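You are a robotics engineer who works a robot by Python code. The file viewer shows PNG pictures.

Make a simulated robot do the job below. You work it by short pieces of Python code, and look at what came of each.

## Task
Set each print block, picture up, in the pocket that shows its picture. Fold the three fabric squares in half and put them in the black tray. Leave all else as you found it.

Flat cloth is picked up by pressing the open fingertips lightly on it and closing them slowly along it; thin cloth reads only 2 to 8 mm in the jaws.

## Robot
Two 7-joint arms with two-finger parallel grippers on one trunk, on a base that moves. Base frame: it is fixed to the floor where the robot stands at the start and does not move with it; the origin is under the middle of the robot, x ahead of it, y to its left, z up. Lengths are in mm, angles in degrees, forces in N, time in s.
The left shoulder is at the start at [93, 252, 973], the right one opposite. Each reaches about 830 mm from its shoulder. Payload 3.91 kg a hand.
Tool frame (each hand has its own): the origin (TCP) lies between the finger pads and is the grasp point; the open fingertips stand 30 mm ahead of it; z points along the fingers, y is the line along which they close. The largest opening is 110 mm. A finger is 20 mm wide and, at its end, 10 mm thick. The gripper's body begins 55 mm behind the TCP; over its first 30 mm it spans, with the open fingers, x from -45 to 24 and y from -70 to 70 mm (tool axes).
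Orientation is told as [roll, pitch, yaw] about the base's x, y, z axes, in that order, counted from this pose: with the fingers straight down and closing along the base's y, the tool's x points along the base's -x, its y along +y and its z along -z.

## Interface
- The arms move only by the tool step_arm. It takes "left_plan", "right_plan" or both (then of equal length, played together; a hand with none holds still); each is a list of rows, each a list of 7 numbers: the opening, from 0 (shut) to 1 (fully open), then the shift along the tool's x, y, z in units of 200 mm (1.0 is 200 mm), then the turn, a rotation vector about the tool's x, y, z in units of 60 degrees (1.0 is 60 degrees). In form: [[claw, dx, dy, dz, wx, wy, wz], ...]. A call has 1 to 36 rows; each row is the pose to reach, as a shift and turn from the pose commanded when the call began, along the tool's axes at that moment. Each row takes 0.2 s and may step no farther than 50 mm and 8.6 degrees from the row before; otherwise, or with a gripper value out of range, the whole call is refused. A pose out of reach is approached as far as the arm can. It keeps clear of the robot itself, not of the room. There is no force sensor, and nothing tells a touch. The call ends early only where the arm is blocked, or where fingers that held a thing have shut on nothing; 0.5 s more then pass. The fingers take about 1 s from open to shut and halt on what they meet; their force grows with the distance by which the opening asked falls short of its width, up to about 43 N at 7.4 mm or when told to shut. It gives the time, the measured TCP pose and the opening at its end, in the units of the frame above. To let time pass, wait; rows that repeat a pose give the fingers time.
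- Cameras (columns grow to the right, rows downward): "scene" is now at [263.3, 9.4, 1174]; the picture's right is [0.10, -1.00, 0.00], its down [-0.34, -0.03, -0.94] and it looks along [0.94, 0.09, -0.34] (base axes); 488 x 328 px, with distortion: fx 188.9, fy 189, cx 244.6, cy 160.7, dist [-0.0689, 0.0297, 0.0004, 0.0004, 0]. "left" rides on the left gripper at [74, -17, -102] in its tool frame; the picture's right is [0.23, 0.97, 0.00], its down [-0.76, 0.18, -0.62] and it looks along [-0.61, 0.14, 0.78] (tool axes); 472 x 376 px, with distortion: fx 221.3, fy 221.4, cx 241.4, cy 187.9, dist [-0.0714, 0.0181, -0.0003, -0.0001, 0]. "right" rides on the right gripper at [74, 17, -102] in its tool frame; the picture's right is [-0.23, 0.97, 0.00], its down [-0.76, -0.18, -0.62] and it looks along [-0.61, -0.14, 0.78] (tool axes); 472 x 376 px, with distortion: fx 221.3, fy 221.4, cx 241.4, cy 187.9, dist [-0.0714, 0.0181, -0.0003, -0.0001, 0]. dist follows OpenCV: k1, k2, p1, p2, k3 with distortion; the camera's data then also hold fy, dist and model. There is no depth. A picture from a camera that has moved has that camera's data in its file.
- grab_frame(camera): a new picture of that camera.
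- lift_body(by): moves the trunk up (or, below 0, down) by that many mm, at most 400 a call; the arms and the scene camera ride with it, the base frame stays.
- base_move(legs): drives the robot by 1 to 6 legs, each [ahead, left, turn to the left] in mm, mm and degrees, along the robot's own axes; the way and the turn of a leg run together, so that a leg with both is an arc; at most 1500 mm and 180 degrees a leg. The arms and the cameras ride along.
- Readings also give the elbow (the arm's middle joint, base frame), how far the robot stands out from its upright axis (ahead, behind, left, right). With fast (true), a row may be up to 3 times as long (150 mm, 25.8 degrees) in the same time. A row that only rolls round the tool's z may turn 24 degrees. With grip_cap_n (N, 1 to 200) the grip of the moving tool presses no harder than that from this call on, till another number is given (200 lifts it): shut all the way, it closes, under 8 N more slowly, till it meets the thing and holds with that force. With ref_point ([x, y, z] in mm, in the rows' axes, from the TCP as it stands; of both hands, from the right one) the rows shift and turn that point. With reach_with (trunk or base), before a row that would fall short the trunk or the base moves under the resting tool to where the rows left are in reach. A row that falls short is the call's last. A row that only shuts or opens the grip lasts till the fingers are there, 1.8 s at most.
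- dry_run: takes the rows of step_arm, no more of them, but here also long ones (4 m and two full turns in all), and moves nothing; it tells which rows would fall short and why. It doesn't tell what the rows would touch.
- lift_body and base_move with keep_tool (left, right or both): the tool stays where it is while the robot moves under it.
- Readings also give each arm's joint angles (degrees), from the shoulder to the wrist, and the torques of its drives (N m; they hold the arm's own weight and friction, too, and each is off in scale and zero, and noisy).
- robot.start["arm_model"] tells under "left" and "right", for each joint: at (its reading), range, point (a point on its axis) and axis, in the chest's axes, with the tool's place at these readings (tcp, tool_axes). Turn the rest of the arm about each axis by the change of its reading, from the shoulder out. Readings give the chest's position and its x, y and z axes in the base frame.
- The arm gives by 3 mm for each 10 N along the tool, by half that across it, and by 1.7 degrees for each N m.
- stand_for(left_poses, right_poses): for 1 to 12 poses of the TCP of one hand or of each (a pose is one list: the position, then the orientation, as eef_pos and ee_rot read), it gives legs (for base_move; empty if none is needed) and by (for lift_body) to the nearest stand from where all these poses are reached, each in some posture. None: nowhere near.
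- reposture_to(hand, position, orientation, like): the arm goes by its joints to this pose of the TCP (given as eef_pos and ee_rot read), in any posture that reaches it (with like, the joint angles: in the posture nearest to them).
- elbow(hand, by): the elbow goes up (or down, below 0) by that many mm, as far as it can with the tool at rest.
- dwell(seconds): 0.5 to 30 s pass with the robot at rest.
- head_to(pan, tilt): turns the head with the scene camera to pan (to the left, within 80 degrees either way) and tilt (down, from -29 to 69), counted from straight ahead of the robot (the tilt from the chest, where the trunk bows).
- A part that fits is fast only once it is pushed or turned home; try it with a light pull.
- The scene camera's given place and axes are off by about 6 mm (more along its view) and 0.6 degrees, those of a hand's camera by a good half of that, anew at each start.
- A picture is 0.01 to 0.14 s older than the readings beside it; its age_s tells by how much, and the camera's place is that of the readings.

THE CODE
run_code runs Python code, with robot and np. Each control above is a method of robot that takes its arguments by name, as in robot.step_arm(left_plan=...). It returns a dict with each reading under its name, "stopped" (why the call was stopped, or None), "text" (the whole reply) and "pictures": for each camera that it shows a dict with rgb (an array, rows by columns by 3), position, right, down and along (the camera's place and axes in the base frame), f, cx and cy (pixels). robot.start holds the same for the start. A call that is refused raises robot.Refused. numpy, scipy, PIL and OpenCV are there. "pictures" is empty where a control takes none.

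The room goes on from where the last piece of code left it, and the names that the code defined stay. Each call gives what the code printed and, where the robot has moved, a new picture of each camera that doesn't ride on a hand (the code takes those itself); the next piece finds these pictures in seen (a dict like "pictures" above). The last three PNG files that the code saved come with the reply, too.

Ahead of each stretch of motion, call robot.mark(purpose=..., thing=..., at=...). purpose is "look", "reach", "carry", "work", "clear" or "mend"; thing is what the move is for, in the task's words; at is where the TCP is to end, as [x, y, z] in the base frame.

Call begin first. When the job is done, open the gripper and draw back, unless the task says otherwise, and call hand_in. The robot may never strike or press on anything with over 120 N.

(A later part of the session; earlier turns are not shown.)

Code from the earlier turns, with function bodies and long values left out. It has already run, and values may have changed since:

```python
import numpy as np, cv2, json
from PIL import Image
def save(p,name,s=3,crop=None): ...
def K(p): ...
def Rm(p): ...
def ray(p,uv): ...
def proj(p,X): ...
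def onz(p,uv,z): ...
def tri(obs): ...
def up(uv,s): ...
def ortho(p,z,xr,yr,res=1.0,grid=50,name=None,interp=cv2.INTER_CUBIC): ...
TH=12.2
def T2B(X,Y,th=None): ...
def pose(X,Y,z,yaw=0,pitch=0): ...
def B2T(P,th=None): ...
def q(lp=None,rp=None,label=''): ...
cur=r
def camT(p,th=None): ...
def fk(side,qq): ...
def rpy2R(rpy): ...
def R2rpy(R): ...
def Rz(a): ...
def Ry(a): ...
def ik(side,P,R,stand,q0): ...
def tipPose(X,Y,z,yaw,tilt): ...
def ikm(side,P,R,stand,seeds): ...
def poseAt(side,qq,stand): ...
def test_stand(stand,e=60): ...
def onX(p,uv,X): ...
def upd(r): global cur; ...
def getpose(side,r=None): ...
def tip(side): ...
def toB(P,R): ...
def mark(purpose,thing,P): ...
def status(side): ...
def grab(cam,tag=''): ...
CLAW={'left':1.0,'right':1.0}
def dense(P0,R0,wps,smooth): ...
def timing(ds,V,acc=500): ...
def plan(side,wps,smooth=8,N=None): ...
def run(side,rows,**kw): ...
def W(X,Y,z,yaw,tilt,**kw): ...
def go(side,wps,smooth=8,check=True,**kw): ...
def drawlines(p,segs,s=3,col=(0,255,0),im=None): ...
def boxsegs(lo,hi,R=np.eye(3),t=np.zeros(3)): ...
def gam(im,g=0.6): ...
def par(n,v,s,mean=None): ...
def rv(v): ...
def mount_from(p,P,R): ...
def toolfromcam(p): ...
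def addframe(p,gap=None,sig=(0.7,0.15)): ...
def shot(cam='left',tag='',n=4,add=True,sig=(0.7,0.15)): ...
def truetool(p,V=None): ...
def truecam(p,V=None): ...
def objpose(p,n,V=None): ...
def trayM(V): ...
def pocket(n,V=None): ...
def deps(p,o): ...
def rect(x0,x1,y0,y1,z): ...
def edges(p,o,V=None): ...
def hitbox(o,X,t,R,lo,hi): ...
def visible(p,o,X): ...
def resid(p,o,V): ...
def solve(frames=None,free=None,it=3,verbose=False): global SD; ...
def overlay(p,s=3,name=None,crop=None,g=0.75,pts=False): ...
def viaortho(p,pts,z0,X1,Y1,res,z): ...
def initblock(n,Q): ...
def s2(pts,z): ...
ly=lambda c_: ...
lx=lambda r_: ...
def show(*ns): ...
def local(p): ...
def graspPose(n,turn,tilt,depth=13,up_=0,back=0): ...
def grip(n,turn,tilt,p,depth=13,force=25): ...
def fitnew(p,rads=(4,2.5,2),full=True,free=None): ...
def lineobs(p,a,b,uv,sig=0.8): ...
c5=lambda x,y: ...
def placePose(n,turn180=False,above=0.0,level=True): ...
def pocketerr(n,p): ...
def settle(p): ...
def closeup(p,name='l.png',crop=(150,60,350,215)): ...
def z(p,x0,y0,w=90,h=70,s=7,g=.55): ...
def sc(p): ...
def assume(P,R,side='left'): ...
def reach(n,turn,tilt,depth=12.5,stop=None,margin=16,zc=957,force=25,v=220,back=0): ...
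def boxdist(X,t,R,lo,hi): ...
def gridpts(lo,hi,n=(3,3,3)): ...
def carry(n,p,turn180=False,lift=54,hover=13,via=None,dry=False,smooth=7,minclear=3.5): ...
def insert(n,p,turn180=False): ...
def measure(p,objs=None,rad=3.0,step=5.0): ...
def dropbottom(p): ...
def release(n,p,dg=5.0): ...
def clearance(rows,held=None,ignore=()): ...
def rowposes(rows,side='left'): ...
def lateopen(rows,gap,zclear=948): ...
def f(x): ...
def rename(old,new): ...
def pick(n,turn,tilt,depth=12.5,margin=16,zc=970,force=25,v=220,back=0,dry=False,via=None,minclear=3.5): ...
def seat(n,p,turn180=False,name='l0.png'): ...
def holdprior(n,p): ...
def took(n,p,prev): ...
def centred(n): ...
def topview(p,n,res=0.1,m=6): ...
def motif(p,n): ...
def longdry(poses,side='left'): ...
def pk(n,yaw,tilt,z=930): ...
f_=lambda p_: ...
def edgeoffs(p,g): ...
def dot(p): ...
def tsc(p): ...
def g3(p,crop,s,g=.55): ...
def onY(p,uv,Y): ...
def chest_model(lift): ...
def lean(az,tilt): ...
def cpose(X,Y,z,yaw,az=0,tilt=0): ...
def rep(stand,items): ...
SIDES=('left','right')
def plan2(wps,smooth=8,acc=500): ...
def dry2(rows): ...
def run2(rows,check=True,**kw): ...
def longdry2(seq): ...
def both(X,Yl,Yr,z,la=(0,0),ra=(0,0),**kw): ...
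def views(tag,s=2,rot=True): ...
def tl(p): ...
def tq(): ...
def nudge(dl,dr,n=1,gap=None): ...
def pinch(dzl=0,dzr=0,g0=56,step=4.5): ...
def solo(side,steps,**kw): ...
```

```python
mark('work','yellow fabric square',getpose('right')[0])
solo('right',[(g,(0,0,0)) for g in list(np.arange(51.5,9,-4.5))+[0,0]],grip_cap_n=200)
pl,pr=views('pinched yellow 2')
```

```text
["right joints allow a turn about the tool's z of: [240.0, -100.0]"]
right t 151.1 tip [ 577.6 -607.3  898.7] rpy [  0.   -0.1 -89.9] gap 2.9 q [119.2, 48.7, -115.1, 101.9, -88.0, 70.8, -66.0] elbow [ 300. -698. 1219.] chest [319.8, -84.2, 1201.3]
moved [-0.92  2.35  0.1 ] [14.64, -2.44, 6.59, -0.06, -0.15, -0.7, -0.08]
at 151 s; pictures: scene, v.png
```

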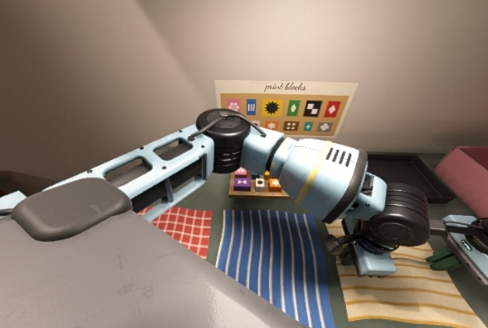

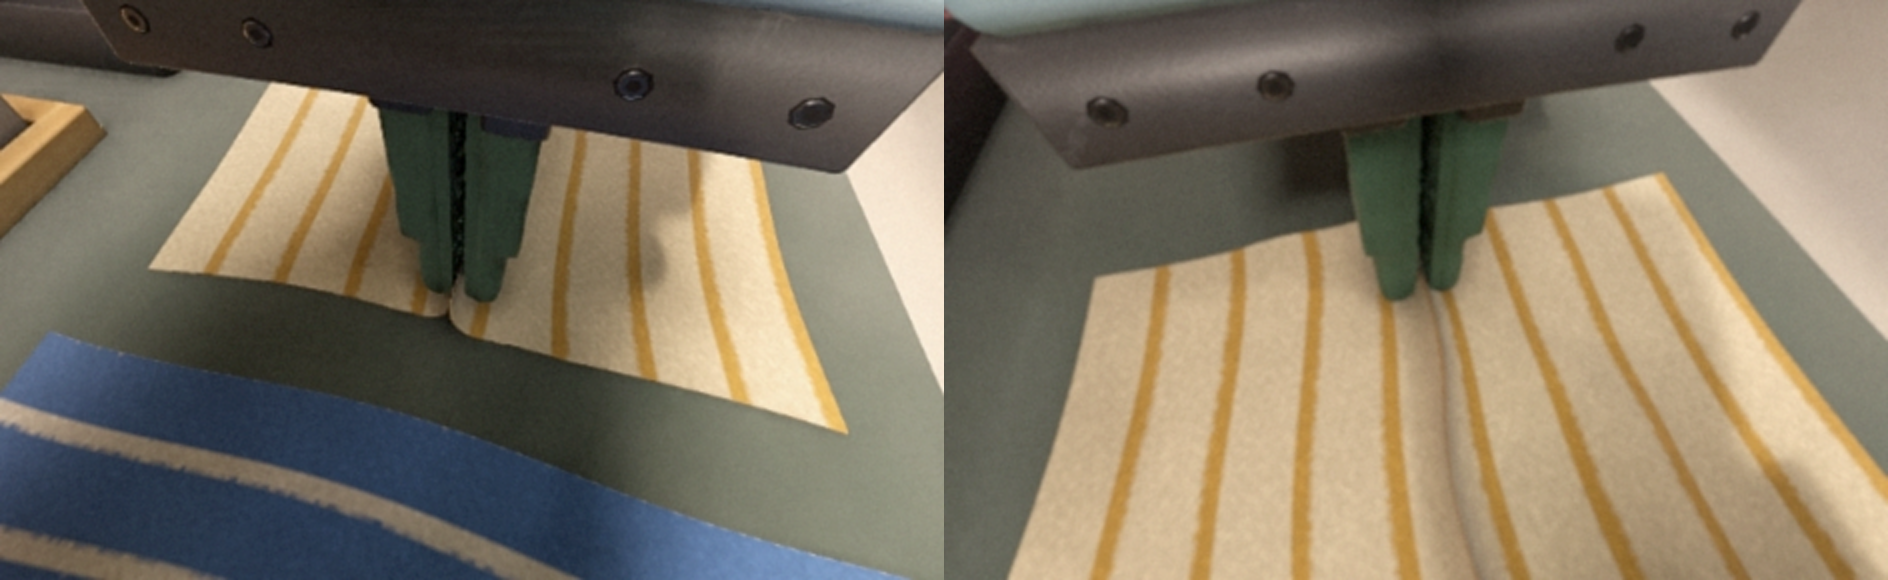

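```python
DZR=-5.0
def two(X,Yc,z,sep,la=(0,0),ra=(0,0),dxr=0,**kw): return dict(left=cpose(X,Yc+sep/2,z,-90,*la),right=cpose(X+dxr,Yc-sep/2,z+DZR,-90,*ra),**kw)
SEP=float(tip('left')[1]-tip('right')[1]); YC=float(tip('left')[1]+tip('right')[1])/2; print(SEP,YC)
w=[two(583,YC,930,SEP,dxr=-5,v=60),two(590,YC,1075,SEP,dxr=-4,v=130)]
mark('work','yellow fabric square',w[-1]['left'][0])
run2(plan2(w,5))
pl,pr=views('lifted yellow'); Sx=shot('scene',n=2,add=False); Image.fromarray(g3(Sx,(244,120,488,328),4,.8)).save('s.png')
```

```text
207.31088276669186 -503.67546400771545
left t 153.3 tip [ 591.  -399.5 1072.2] rpy [ -0.4   0.3 -90.5] gap 2.0 q [118.2, -0.7, -82.0, 87.8, 98.1, -98.2, 26.7] elbow [ 704. -116. 1245.] chest [320.4, -84.2, 1201.6]
right t 153.3 tip [ 586.9 -607.7 1067.6] rpy [  0.   -0.1 -90.2] gap 2.0 q [134.1, 48.3, -106.8, 99.1, -74.4, 89.0, -69.0] elbow [ 290. -690. 1285.] chest [320.4, -84.2, 1201.6]
at 154 s; pictures: scene, v.png, s.png
```

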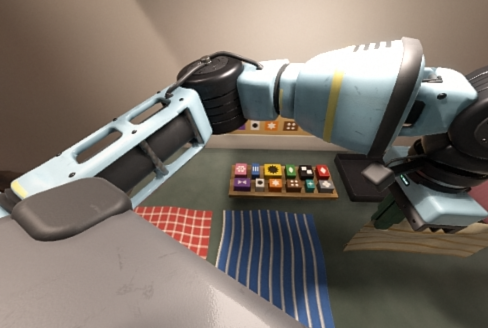

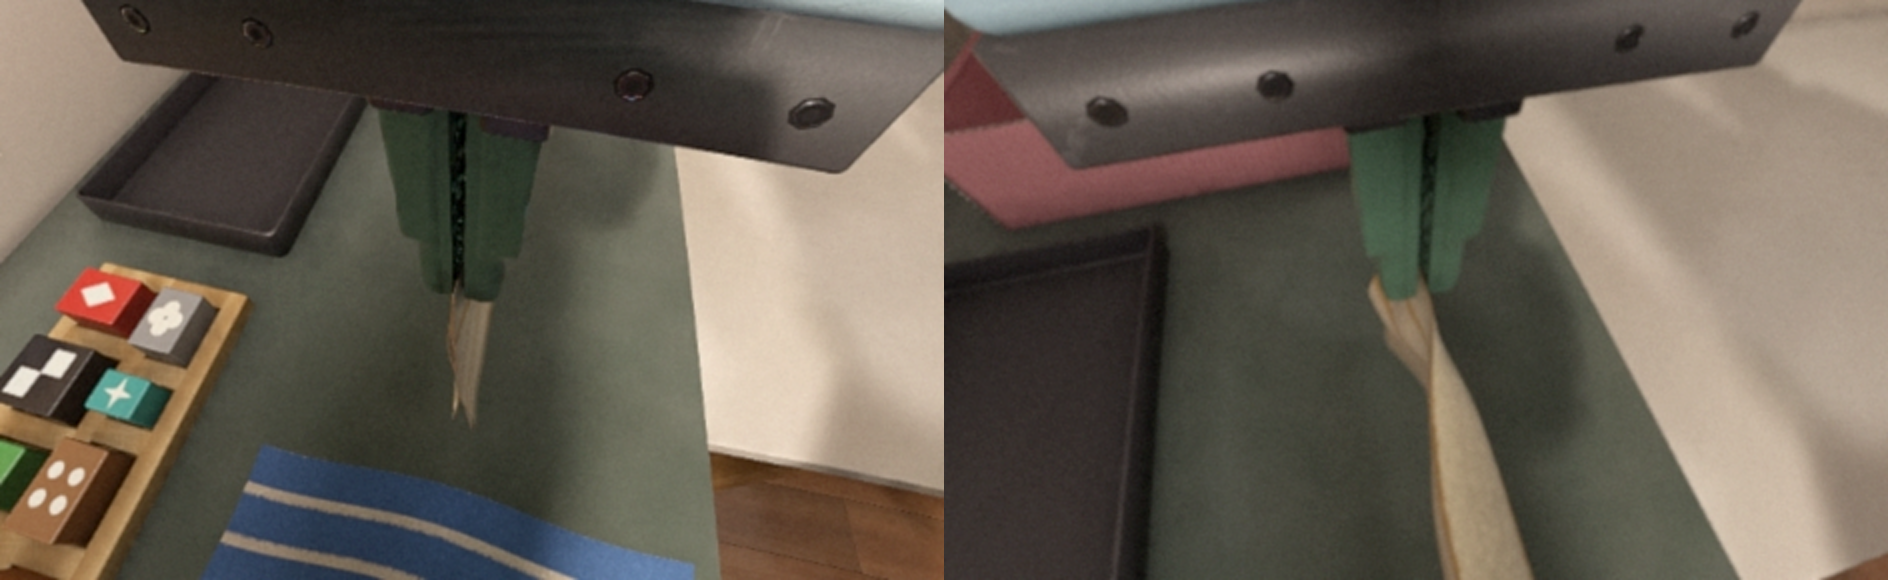

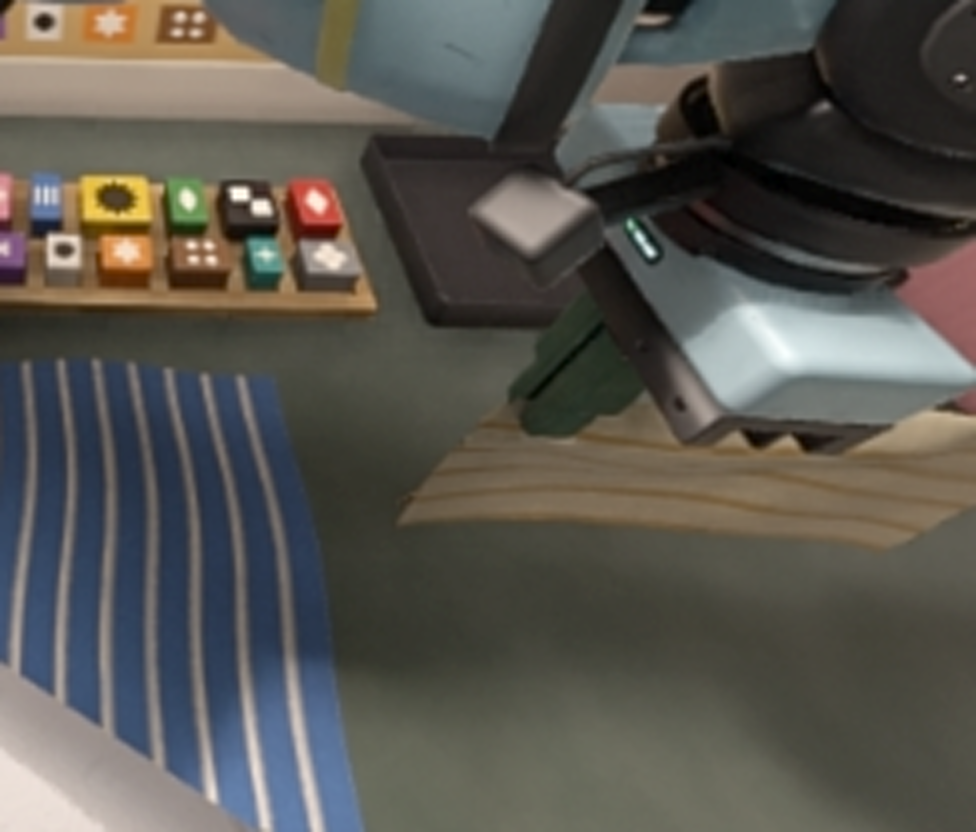

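```python
def unrot(x,y,s=2): return np.array([471-((x+.5)/s-.5),289-((y+.5)/s-.5)])
print(tri([(tl(pl),unrot(470,428)),(tsc(Sx),up((398,525),4)+[244,120])]),tri([(tl(pl),unrot(455,415)),(tsc(Sx),up((400,497),4)+[244,120])]))
YT=-615.5; FARL,FARR=(-45,42),(-25,48); NEARL,NEARR=(-45,25),(-35,26)
sep=SEP-3
w=[two(760,-585,1080,sep,(-45,22),(-25,26),dxr=-3,v=170),two(908,YT,1072,sep,FARL,FARR,dxr=-3,v=130),two(908,YT,1040,sep,FARL,FARR,dxr=-3,v=60)]
print(longdry2(w+[two(895,YT,1010,sep,FARL,FARR),two(792,YT,920,sep,NEARL,NEARR)]))
rows=plan2(w,12,acc=250); print(len(rows['left']))
mark('carry','yellow fabric square',two(792,YT,920,sep,NEARL,NEARR)['left'][0])
run2(rows)
pl,pr=views('over tray yellow'); Sx=shot('scene',n=2,add=False); Image.fromarray(g3(Sx,(300,90,488,230),6,.7)).save('s.png')
```

```text
(array([ 578.53, -371.77,  971.06]), [array([-0.1,  0.1]), array([-0.1, -0. ])]) (array([ 587.12, -371.97,  984.31]), [array([ 1.2, -1. ]), array([0.6, 0.4])])
every row is in reach
16
left t 158.0 tip [ 909.  -512.7 1040.5] rpy [ 32.7 -28.5 -98.2] gap 2.0 q [110.9, 0.4, -89.2, 51.0, 63.7, -56.6, -3.8] elbow [ 711. -114. 1198.] chest [320.6, -84.3, 1201.1]
right t 158.0 tip [ 905.4 -717.2 1034.5] rpy [ 45.2 -18.1 -97.8] gap 2.0 q [113.7, 16.7, -103.7, 40.4, -101.4, 40.5, -82.9] elbow [ 455. -594. 1206.] chest [320.6, -84.3, 1201.1]
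at 159 s; pictures: scene, v.png, s.png
```

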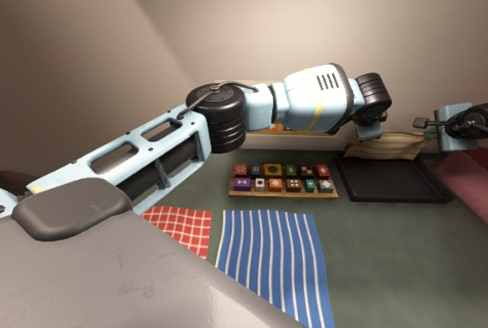

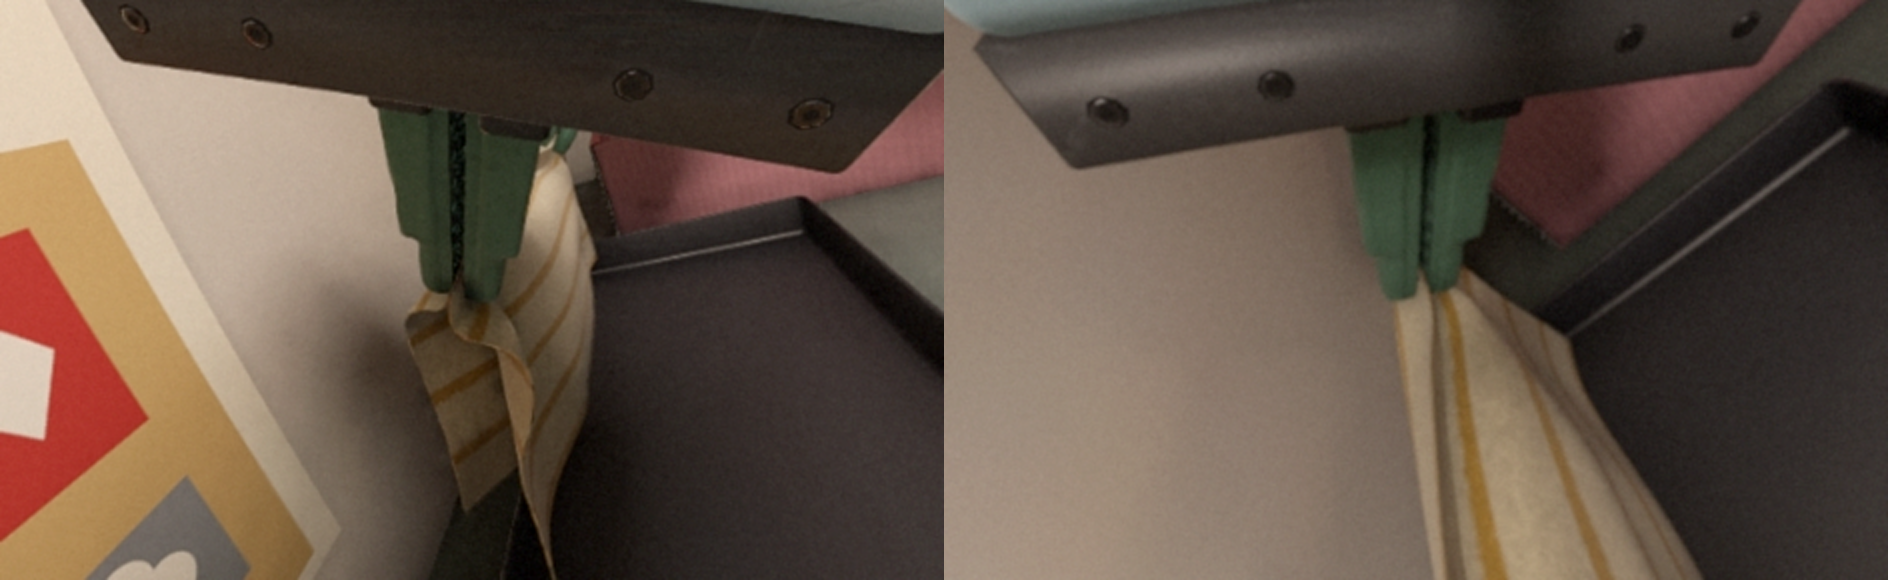

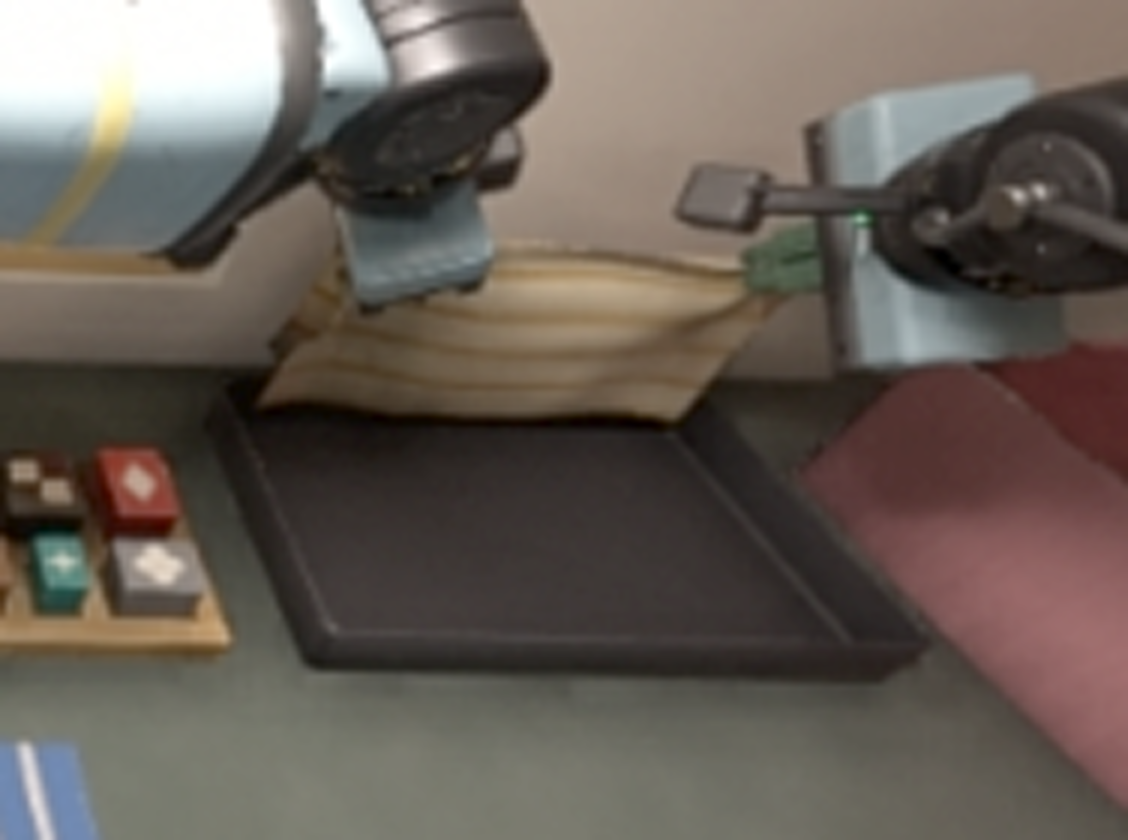

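```python
cs=tsc(Sx); u6=lambda pts:up(pts,6)+[300,90]
print(onX(cs,u6([(258,405),(350,408),(450,422),(600,420),(680,420)]),905))
print(tri([(tl(pl),unrot(465,511)),(cs,u6((272,352)))]),tri([(tl(pl),unrot(556,590)),(cs,u6((258,405)))]),tri([(tl(pl),unrot(597,268)),(cs,u6((680,420)))]))
print('tray floor corner',tri([(tl(pl),unrot(803,232)),(pr,unrot(1850-944,128))]),onz(tl(pl),[unrot(803,232),unrot(600,271)],906))
Image.fromarray(np.hstack([g3(pl,(120,0,360,240),4,.6)[::-1,::-1],g3(pr,(80,0,320,240),4,.6)[::-1,::-1]])).save('v.png')
```

```text
[[ 905.   -486.75  934.9 ]
 [ 905.   -540.19  934.92]
 [ 905.   -602.68  926.45]
 [ 905.   -687.94  931.94]
 [ 905.   -733.22  933.98]]
(array([ 940.68, -501.36,  943.65]), [array([-0.4,  2.9]), array([-0.6,  0.2])]) (array([ 901.79, -481.61,  937.2 ]), [array([-0.9,  5.4]), array([-0.9,  0.1])]) (array([ 910.69, -740.3 ,  921.77]), [array([2. , 2.9]), array([-1.1,  1.4])])
tray floor corner (array([ 750.82, -754.89,  907.31]), [array([-1.5,  0.8]), array([ 2.1, -2.3])]) [[ 752.71 -755.75  906.  ]
 [ 909.61 -752.74  906.  ]]
at 159 s; pictures: v.png
```

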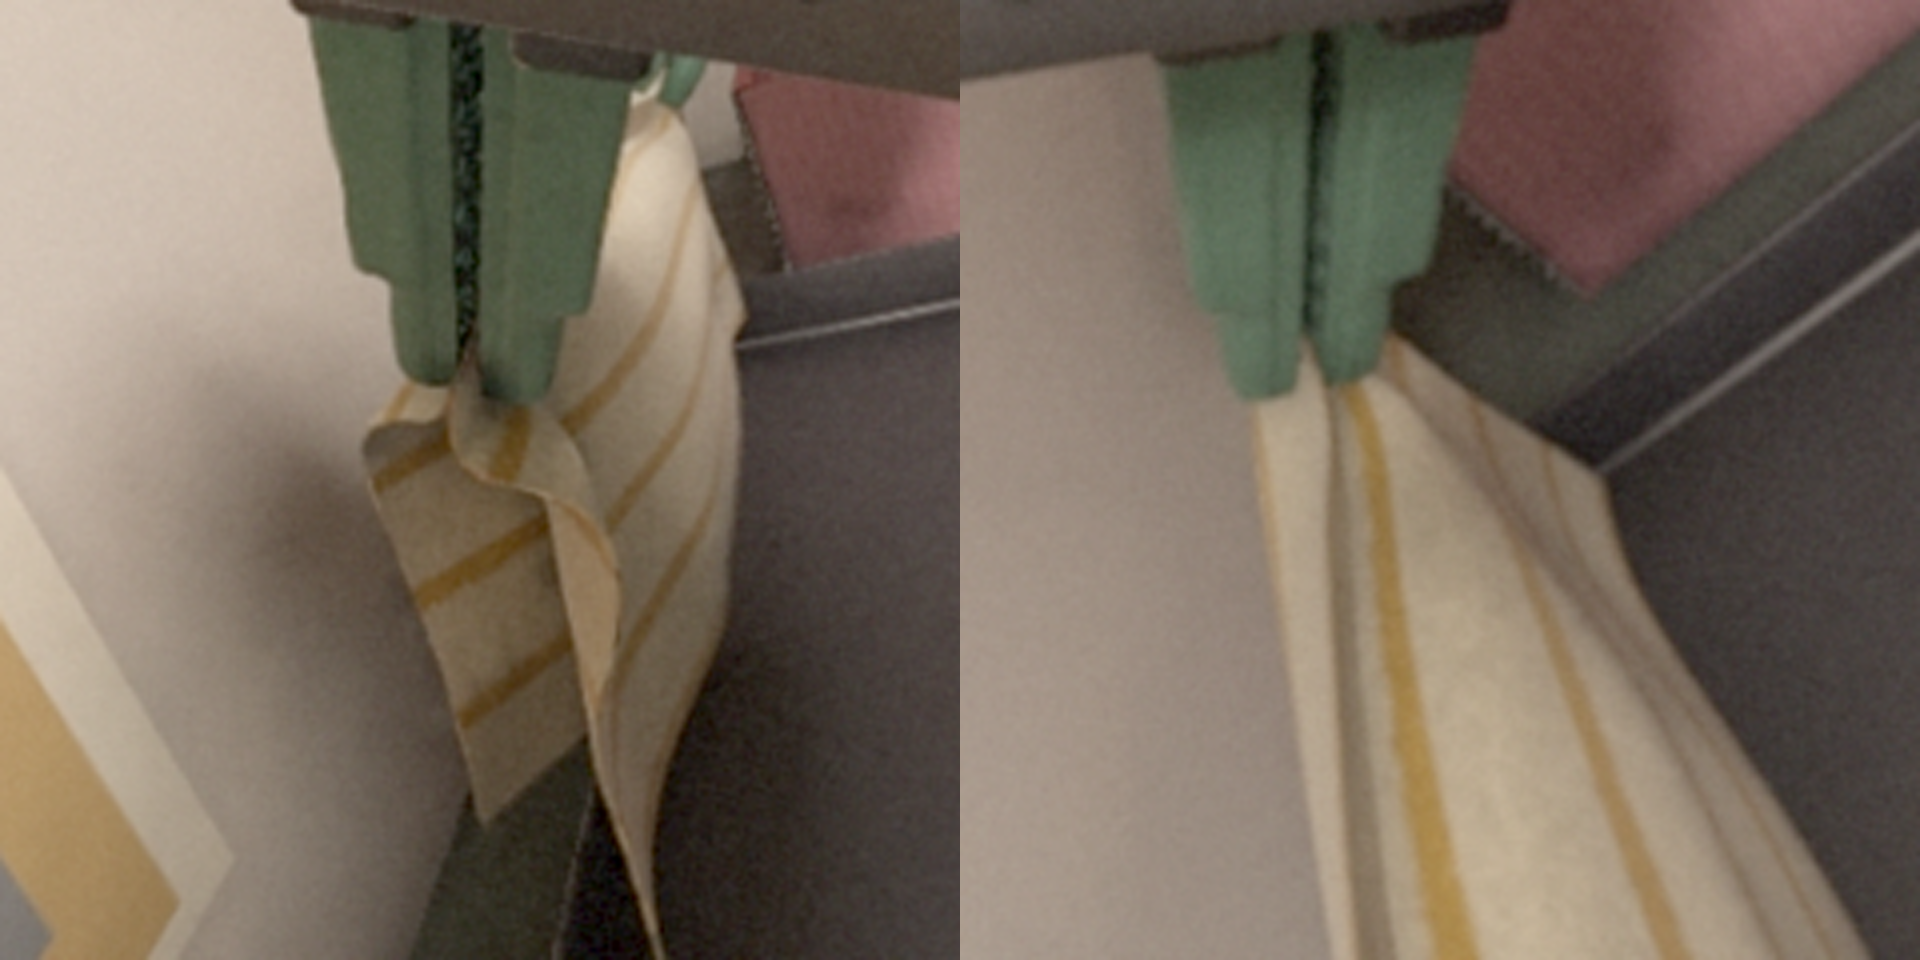

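```python
YT=-618.5
w=[two(904,YT,1016,sep,(-43,40),(-25,46),dxr=-3,v=50),two(890,YT,1002,sep,(-40,37),(-25,43),dxr=-3,v=50),two(845,YT,964,sep,(-38,29),(-28,34),dxr=-3,v=60)]
run2(plan2(w,4,acc=250))
def look(tag):
    global pl,pr,Sx
    pl,pr=views(tag); Sx=shot('scene',n=2,add=False); Image.fromarray(g3(Sx,(320,100,488,220),7,.7)).save('s.png')
look('half laid yellow')
```

```text
left t 161.6 tip [ 844.8 -516.8  964.1] rpy [ 23.3 -17.1 -93.8] gap 2.0 q [107.0, -8.4, -92.1, 44.0, 68.4, -65.9, -5.2] elbow [ 680. -154. 1176.] chest [320.0, -84.4, 1202.4]
right t 161.6 tip [ 842.1 -721.   959.2] rpy [ 30.9 -15.3 -93.9] gap 2.0 q [111.6, 22.2, -106.9, 47.9, -96.0, 48.7, -85.1] elbow [ 432. -617. 1195.] chest [320.0, -84.4, 1202.4]
at 162 s; pictures: scene, v.png, s.png
```

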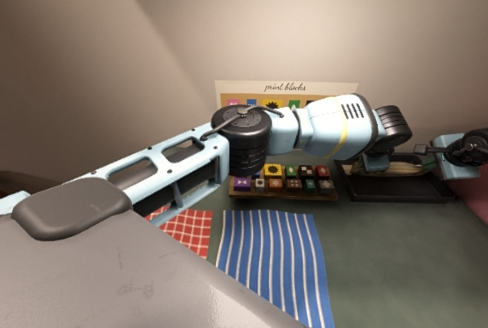

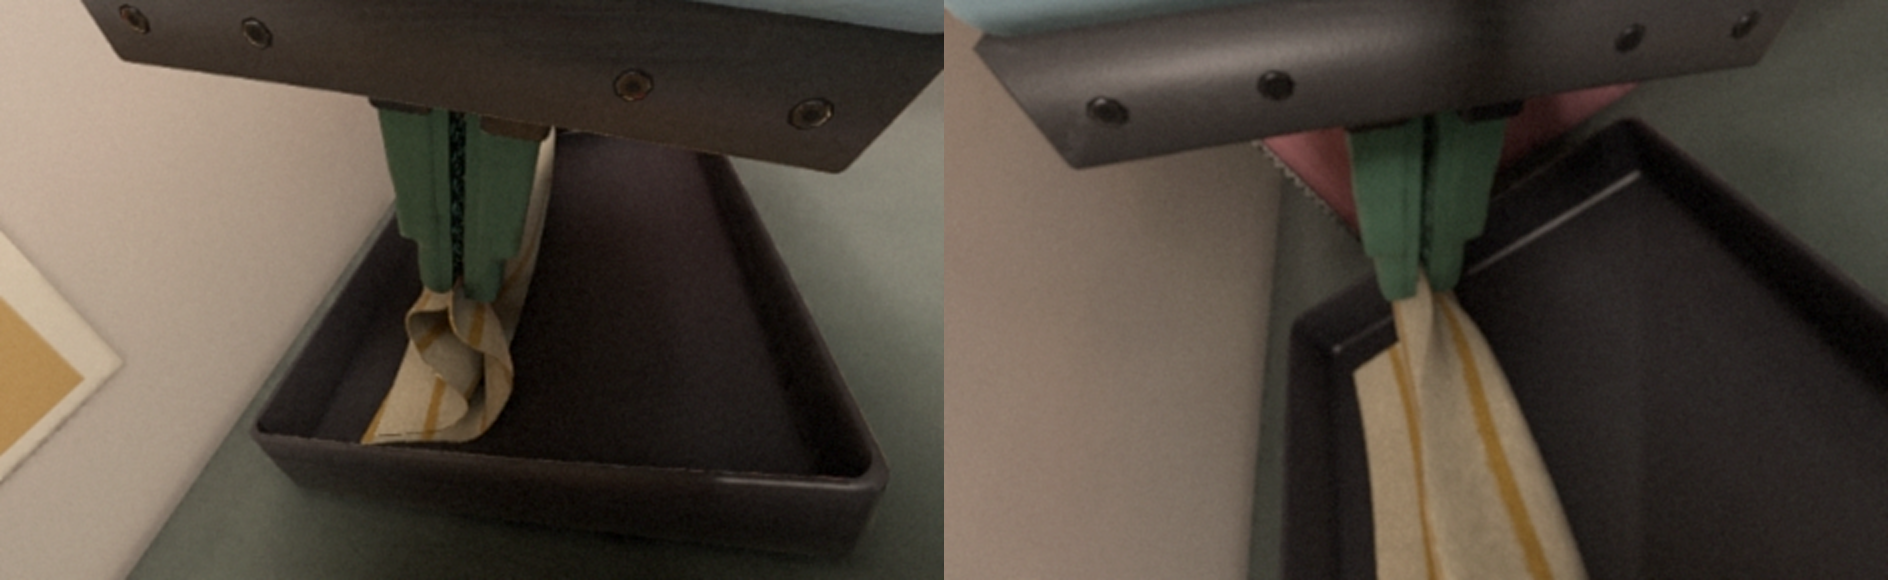

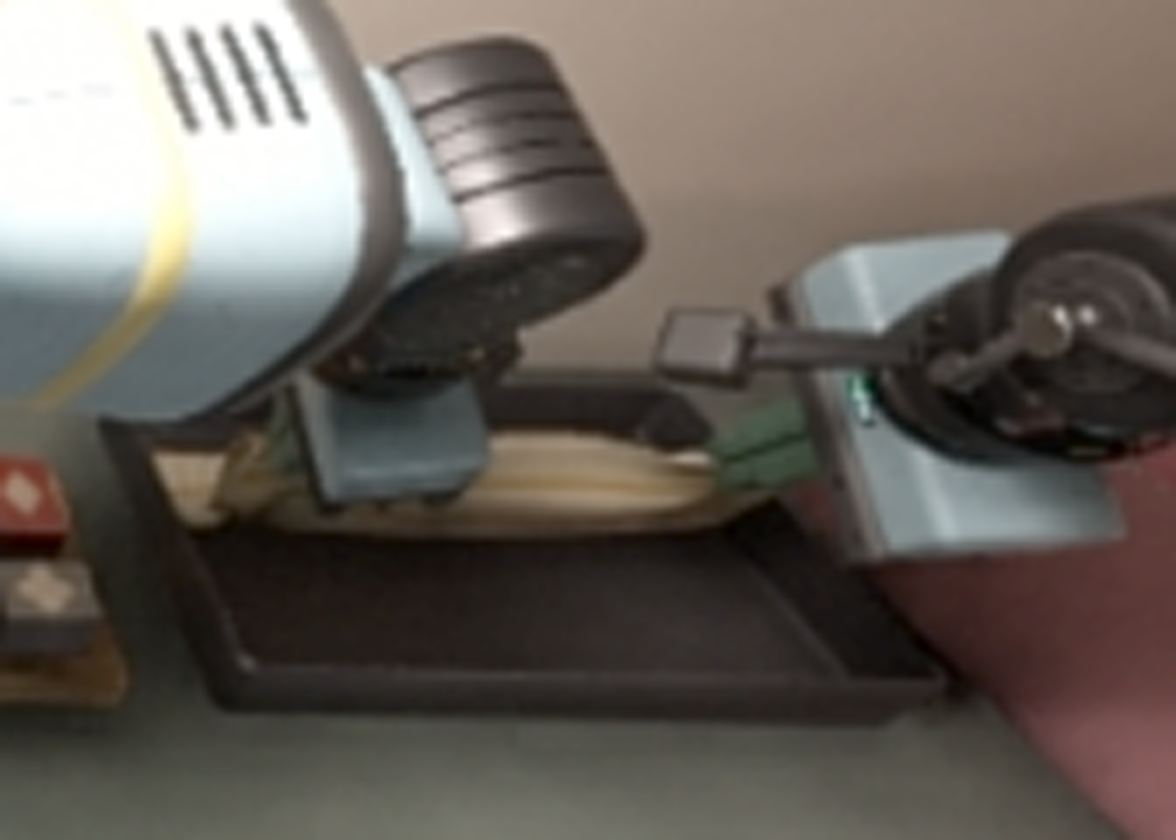

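```python
print('hem',onz(tl(pl),[unrot(362,442),unrot(378,432)],908),onz(pr,[unrot(1355-944,375)],903))
NEARL,NEARR=(-35,20),(-28,24)
w=[two(805,YT,932,sep+1,(-36,23),(-28,27),dxr=-3,v=60),two(790,YT,921,sep+2,NEARL,NEARR,dxr=-3,v=40)]
print(longdry2(w))
run2(plan2(w,4,acc=250)); look('laid yellow')
```

```text
hem [[ 894.2  -484.77  908.  ]
 [ 889.18 -489.42  908.  ]] [[ 904.39 -734.47  903.  ]]
every row is in reach
left t 163.4 tip [ 789.7 -515.3  921.2] rpy [ 16.8 -11.7 -91.7] gap 2.0 q [103.4, -12.3, -91.9, 43.2, 69.9, -71.5, -3.3] elbow [ 662. -171. 1157.] chest [320.2, -84.2, 1202.4]
right t 163.4 tip [ 787.2 -721.7  915.5] rpy [ 21.3 -10.9 -92.3] gap 2.0 q [109.9, 27.2, -107.0, 53.4, -92.2, 55.1, -87.0] elbow [ 411. -637. 1185.] chest [320.2, -84.2, 1202.4]
at 163 s; pictures: scene, v.png, s.png
```

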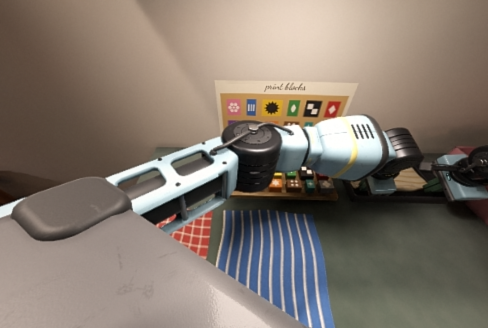

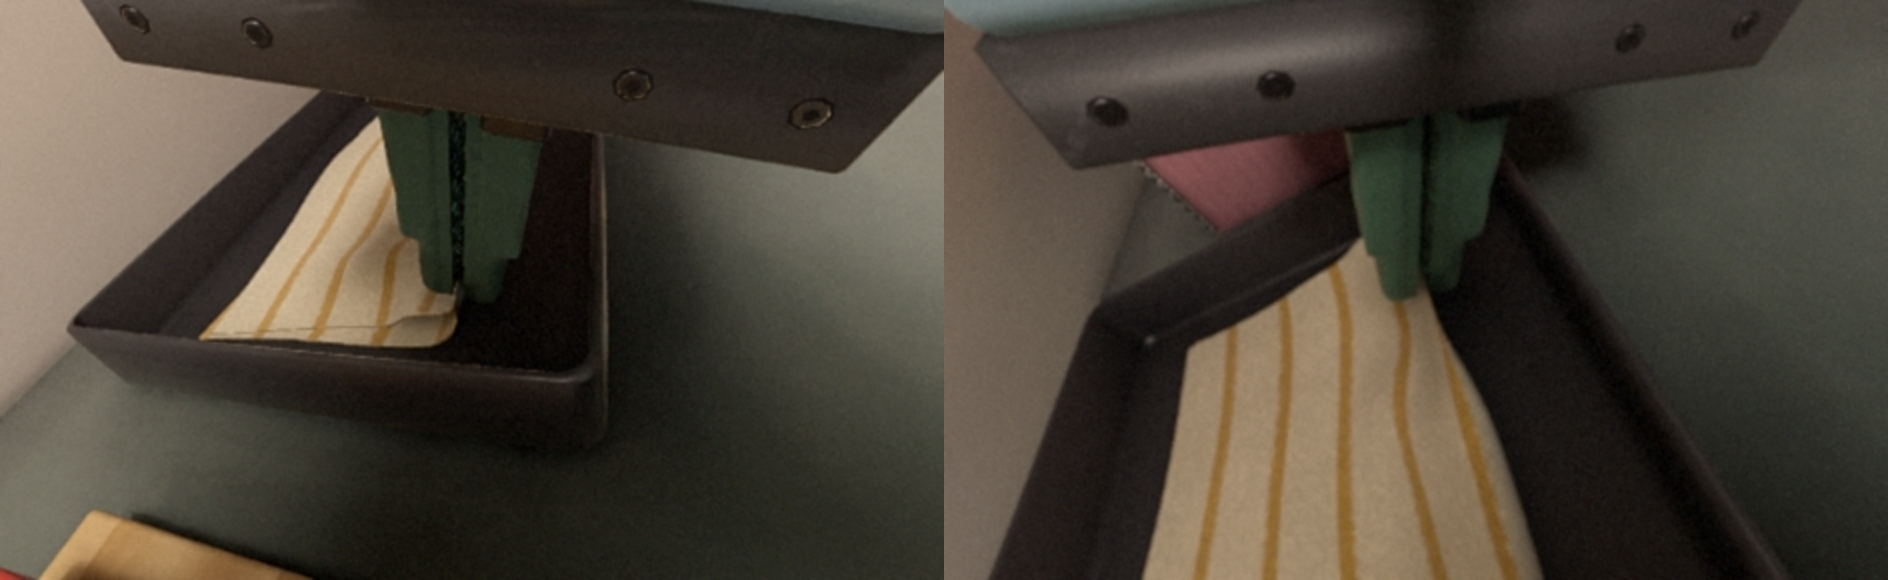

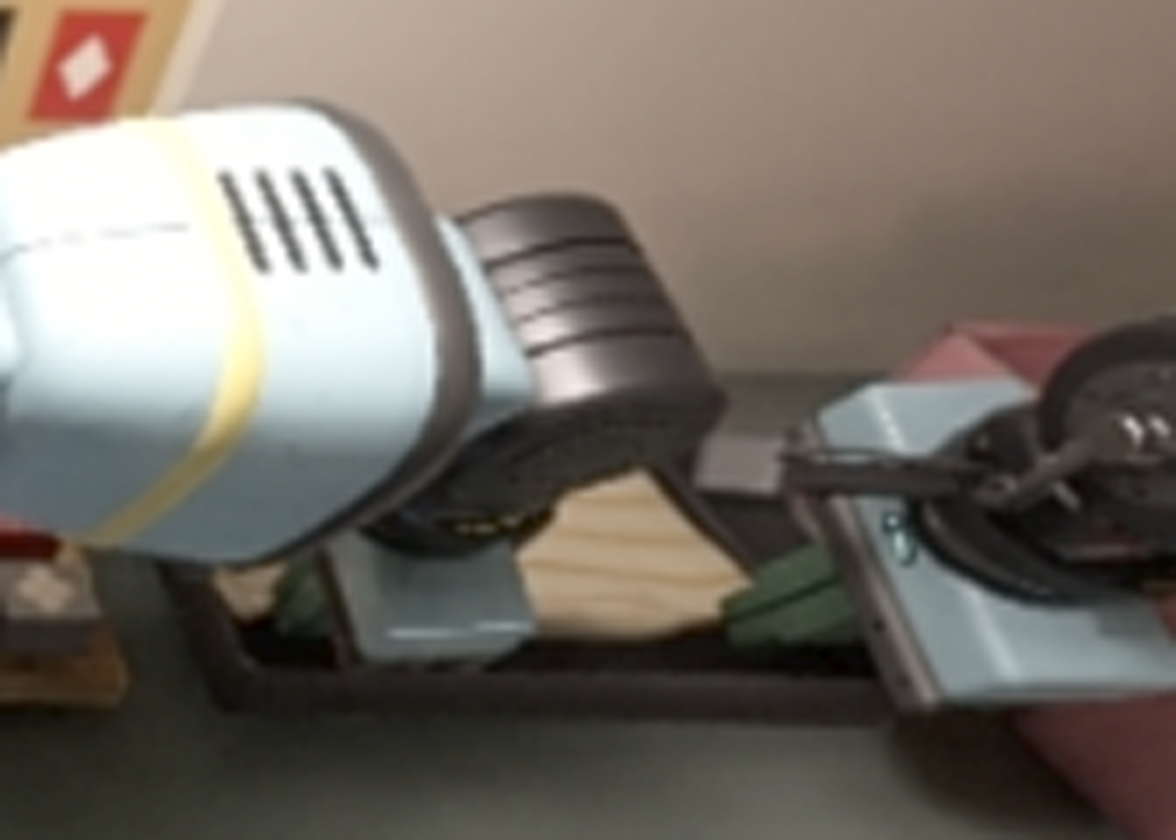

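```python
def letgo(thing,z=985):
    tl_,tr_=tip('left'),tip('right'); Pl,Rl=getpose('left'); Pr,Rr=getpose('right')
    w=[dict(left=(Pl+[-3,0,2],Rl),right=(Pr+[-3,0,2],Rr),v=15),dict(left=(Pl+[-9,0,22],Rl),right=(Pr+[-9,0,22],Rr),v=50),dict(left=(Pl+[-25,8,z-tl_[2]],Rl),right=(Pr+[-25,8,z-tl_[2]],Rr),v=110)]
    for s in SIDES: CLAW[s]=18/110
    rows=plan2(w,3)
    for s in SIDES: rows[s]=[[18/110,0,0,0,0,0,0]]+rows[s]
    mark('clear',thing,w[-1]['left'][0]); run2(rows)
letgo('yellow fabric square'); look('released yellow')
items=[('blue','left',(582,-121,904,-90)),('blue up','left',(582,-121,1010,-90)),('blue','right',(582,-327,904,-90)),
('far','left',(905,-516,1030,-90,-45,42)),('far','right',(902,-721,1030,-90,-25,42)),('mid','left',(845,-516,964,-90,-38,29)),('near','left',(790,-516,921,-90,-35,20)),('near','left',(790,-516,921,-90,-45,25)),('near','right',(787,-721,921,-90,-28,20))]
for stand in [(267,-138,-22,220),(267,-138,-15,220)]: rep(stand,items)
for stand in [(267,-138,5,220),(267,-138,12,220)]: rep(stand,[('red','left',(580,158,904,-90)),('red','right',(580,-47,904,-90)),('red','right',(580,-47,1075,-90))])
```

```text
left t 165.7 tip [ 765.6 -507.   984.5] rpy [ 16.8 -11.3 -91.7] gap 17.9 q [110.3, -8.7, -90.5, 55.0, 73.1, -78.6, 2.9] elbow [ 679. -156. 1194.] chest [320.6, -84.5, 1201.3]
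right t 165.7 tip [ 762.1 -712.9  979. ] rpy [ 21.4 -10.9 -92.4] gap 17.9 q [117.7, 34.1, -106.6, 67.0, -93.5, 61.1, -81.3] elbow [ 378. -661. 1223.] chest [320.6, -84.5, 1201.3]
(267, -138, -22, 220)
   blue left [ 107.   39. -103.  140.   77.  -83.   35.] 0.0 [ 731.  145. 1169.]
   blue up left [123.  39. -94. 141.  99. -85.  33.] 0.0 [ 725.  151. 1252.]
   blue right [ 110.   24. -103.  119.  -96.   79.  -16.] 0.0 [ 469. -607. 1188.]
   far left [108. -13. -82.  33.  63. -54. -16.] 0.0 [ 658. -138. 1185.]
   far right [ 111.   25.  -93.   44. -106.   51.  -86.] 0.0 [ 463. -613. 1198.]
   mid left [105. -23. -84.  23.  65. -64. -18.] 0.0 [ 618. -177. 1169.]
   near left [103. -23. -90.  29.  70. -69. -12.] 6.7 [ 616. -177. 1155.]
   near left [100. -18. -87.  40.  64. -66.  -7.] 0.0 [ 638. -155. 1143.]
   near right [ 105.   36.  -93.   58. -100.   65.  -87.] 0.0 [ 416. -655. 1168.]
(267, -138, -15, 220)
   blue left [ 108.   31. -103.  134.   79.  -82.   29.] 0.0 [ 704.  158. 1175.]
   blue up left [123.  32. -94. 135.  99. -84.  28.] 0.0 [ 697.  164. 1257.]
   blue right [ 110.   32. -103.  125.  -98.   80.  -11.] 0.0 [ 495. -617. 1184.]
   far left [110. -23. -90.  24.  74. -47. -22.] 17.9 [ 621. -135. 1190.]
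   far right [ 112.   40.  -94.   59. -112.   53.  -78.] 0.0 [ 460. -650. 1200.]
   mid left [105. -23. -90.  33.  68. -58. -14.] 29.0 [ 619. -135. 1168.]
   near left [102. -23. -90.  39.  68. -65. -10.] 36.6 [ 617. -134. 1149.]
   near left [101. -23. -90.  38.  67. -61.  -9.] 20.3 [ 617. -134. 1146.]
   near right [ 104.   50.  -92.   69. -103.   66.  -82.] 0.0 [ 415. -681. 1168.]
(267, -138, 5, 220)
   red left [100.  66. -94. 135.  78. -84. -25.] 0.0 [ 425.  422. 1163.]
   red right [ 110.    2. -102.  108.  -94.   79.   22.] 0.0 [ 666. -337. 1187.]
   red right [132.   3. -91. 107. -69.  84.  17.] 0.0 [ 644. -348. 1315.]
(267, -138, 12, 220)
   red left [104.  56. -97. 129.  80. -83. -28.] 0.0 [ 413.  414. 1166.]
   red right [ 111.    9. -103.  114.  -95.   78.   28.] 0.0 [ 695. -326. 1190.]
   red right [132.  10. -91. 113. -70.  84.  23.] 0.0 [ 675. -340. 1314.]
at 166 s; pictures: scene, v.png, s.png
```

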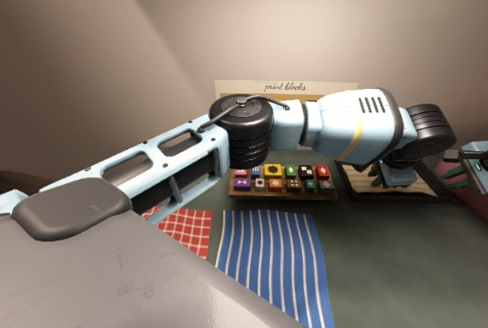

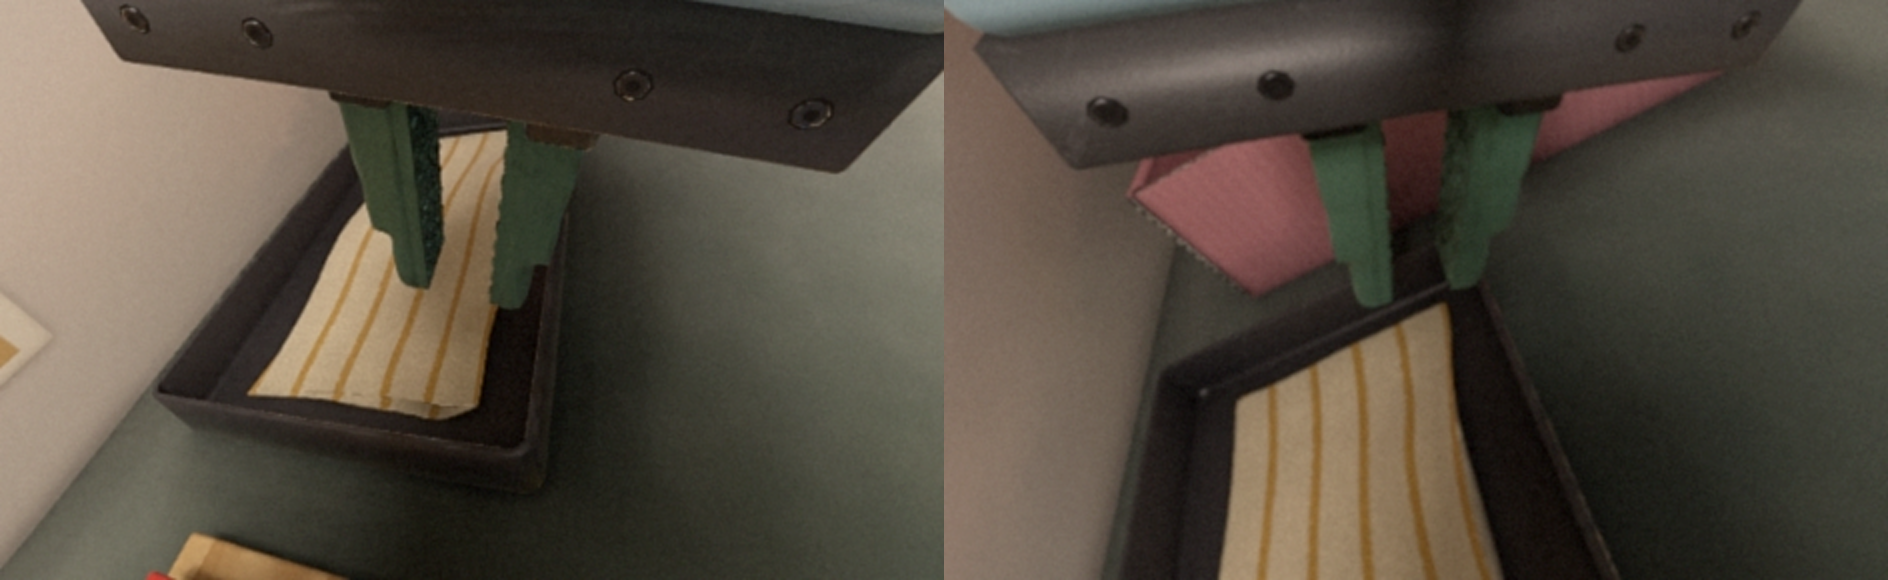

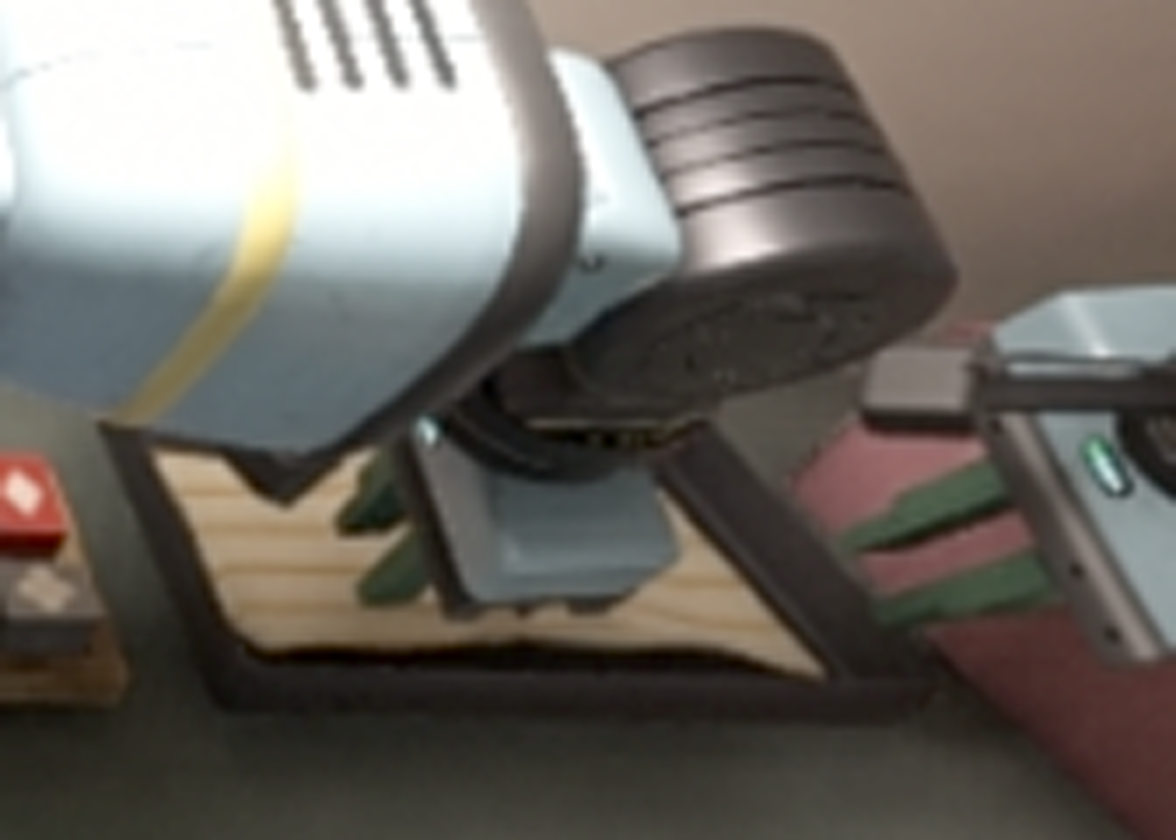

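```python
def basepose(): 
    x,y,h=cur['robot x, y, heading']; return np.r_[B2T([x,y]),0],h-TH
def preturn(w,turn):
    c,h=basepose(); o=dict(w)
    for s in SIDES: o[s]=(c+Rz(-turn)@(w[s][0]-c),Rz(-turn)@w[s][1])
    return o
tgt=two(582,-225,950,208,dxr=-4); pre=preturn(tgt,10)
mid=preturn(two(590,-230,985,208,dxr=-4),10)
w=[dict(**mid,v=230,gap=56),dict(**pre,v=100)]
rows=plan2(w,8); print(len(rows['left']),clearance(rows['left']),dry2(rows))
mark('reach','blue fabric square',cpose(582,-121,903,-90)[0])
run2(rows)
upd(robot.base_move(legs=[[0,0,10]])); print(basepose()); 
for s in SIDES: status(s)
pl,pr=views('pre blue')
a=ortho(tl(pl),904,(430,740),(-400,-40),0.45,50); b=ortho(pr,899,(430,740),(-400,-40),0.45,50); Image.fromarray(np.hstack([a,b])).save('o.png')
```

```text
12 {} every row is in reach
left t 168.4 tip [ 578.5 -177.1  949.9] rpy [  0.   -0.4 -99.5] gap 55.9 q [106.1, 34.0, -91.5, 138.4, 84.7, -89.7, 32.4] elbow [ 762.   73. 1172.] chest [320.5, -84.4, 1201.4]
right t 168.4 tip [ 538.5 -381.5  944.9] rpy [ -0.   -0.1 -99.8] gap 55.9 q [123.1, 29.0, -108.9, 126.1, -88.2, 73.4, -12.7] elbow [ 398. -642. 1252.] chest [320.5, -84.4, 1201.4]
(array([ 271.79, -137.44,    0.  ]), -17.799999999999997)
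left t 169.6 tip [ 580.7 -124.   950.3] rpy [  0.   -0.4 -89.7] gap 55.9 q [106.2, 34.1, -91.4, 138.4, 84.7, -89.7, 32.4] elbow [ 719.  153. 1172.] chest [321.3, -80.1, 1201.5]
right t 169.6 tip [ 576.4 -332.5  945. ] rpy [  0.   -0.1 -89.9] gap 55.9 q [123.1, 29.0, -108.9, 126.1, -88.2, 73.5, -12.8] elbow [ 482. -613. 1252.] chest [321.3, -80.1, 1201.5]
at 170 s; pictures: scene, v.png, o.png
```

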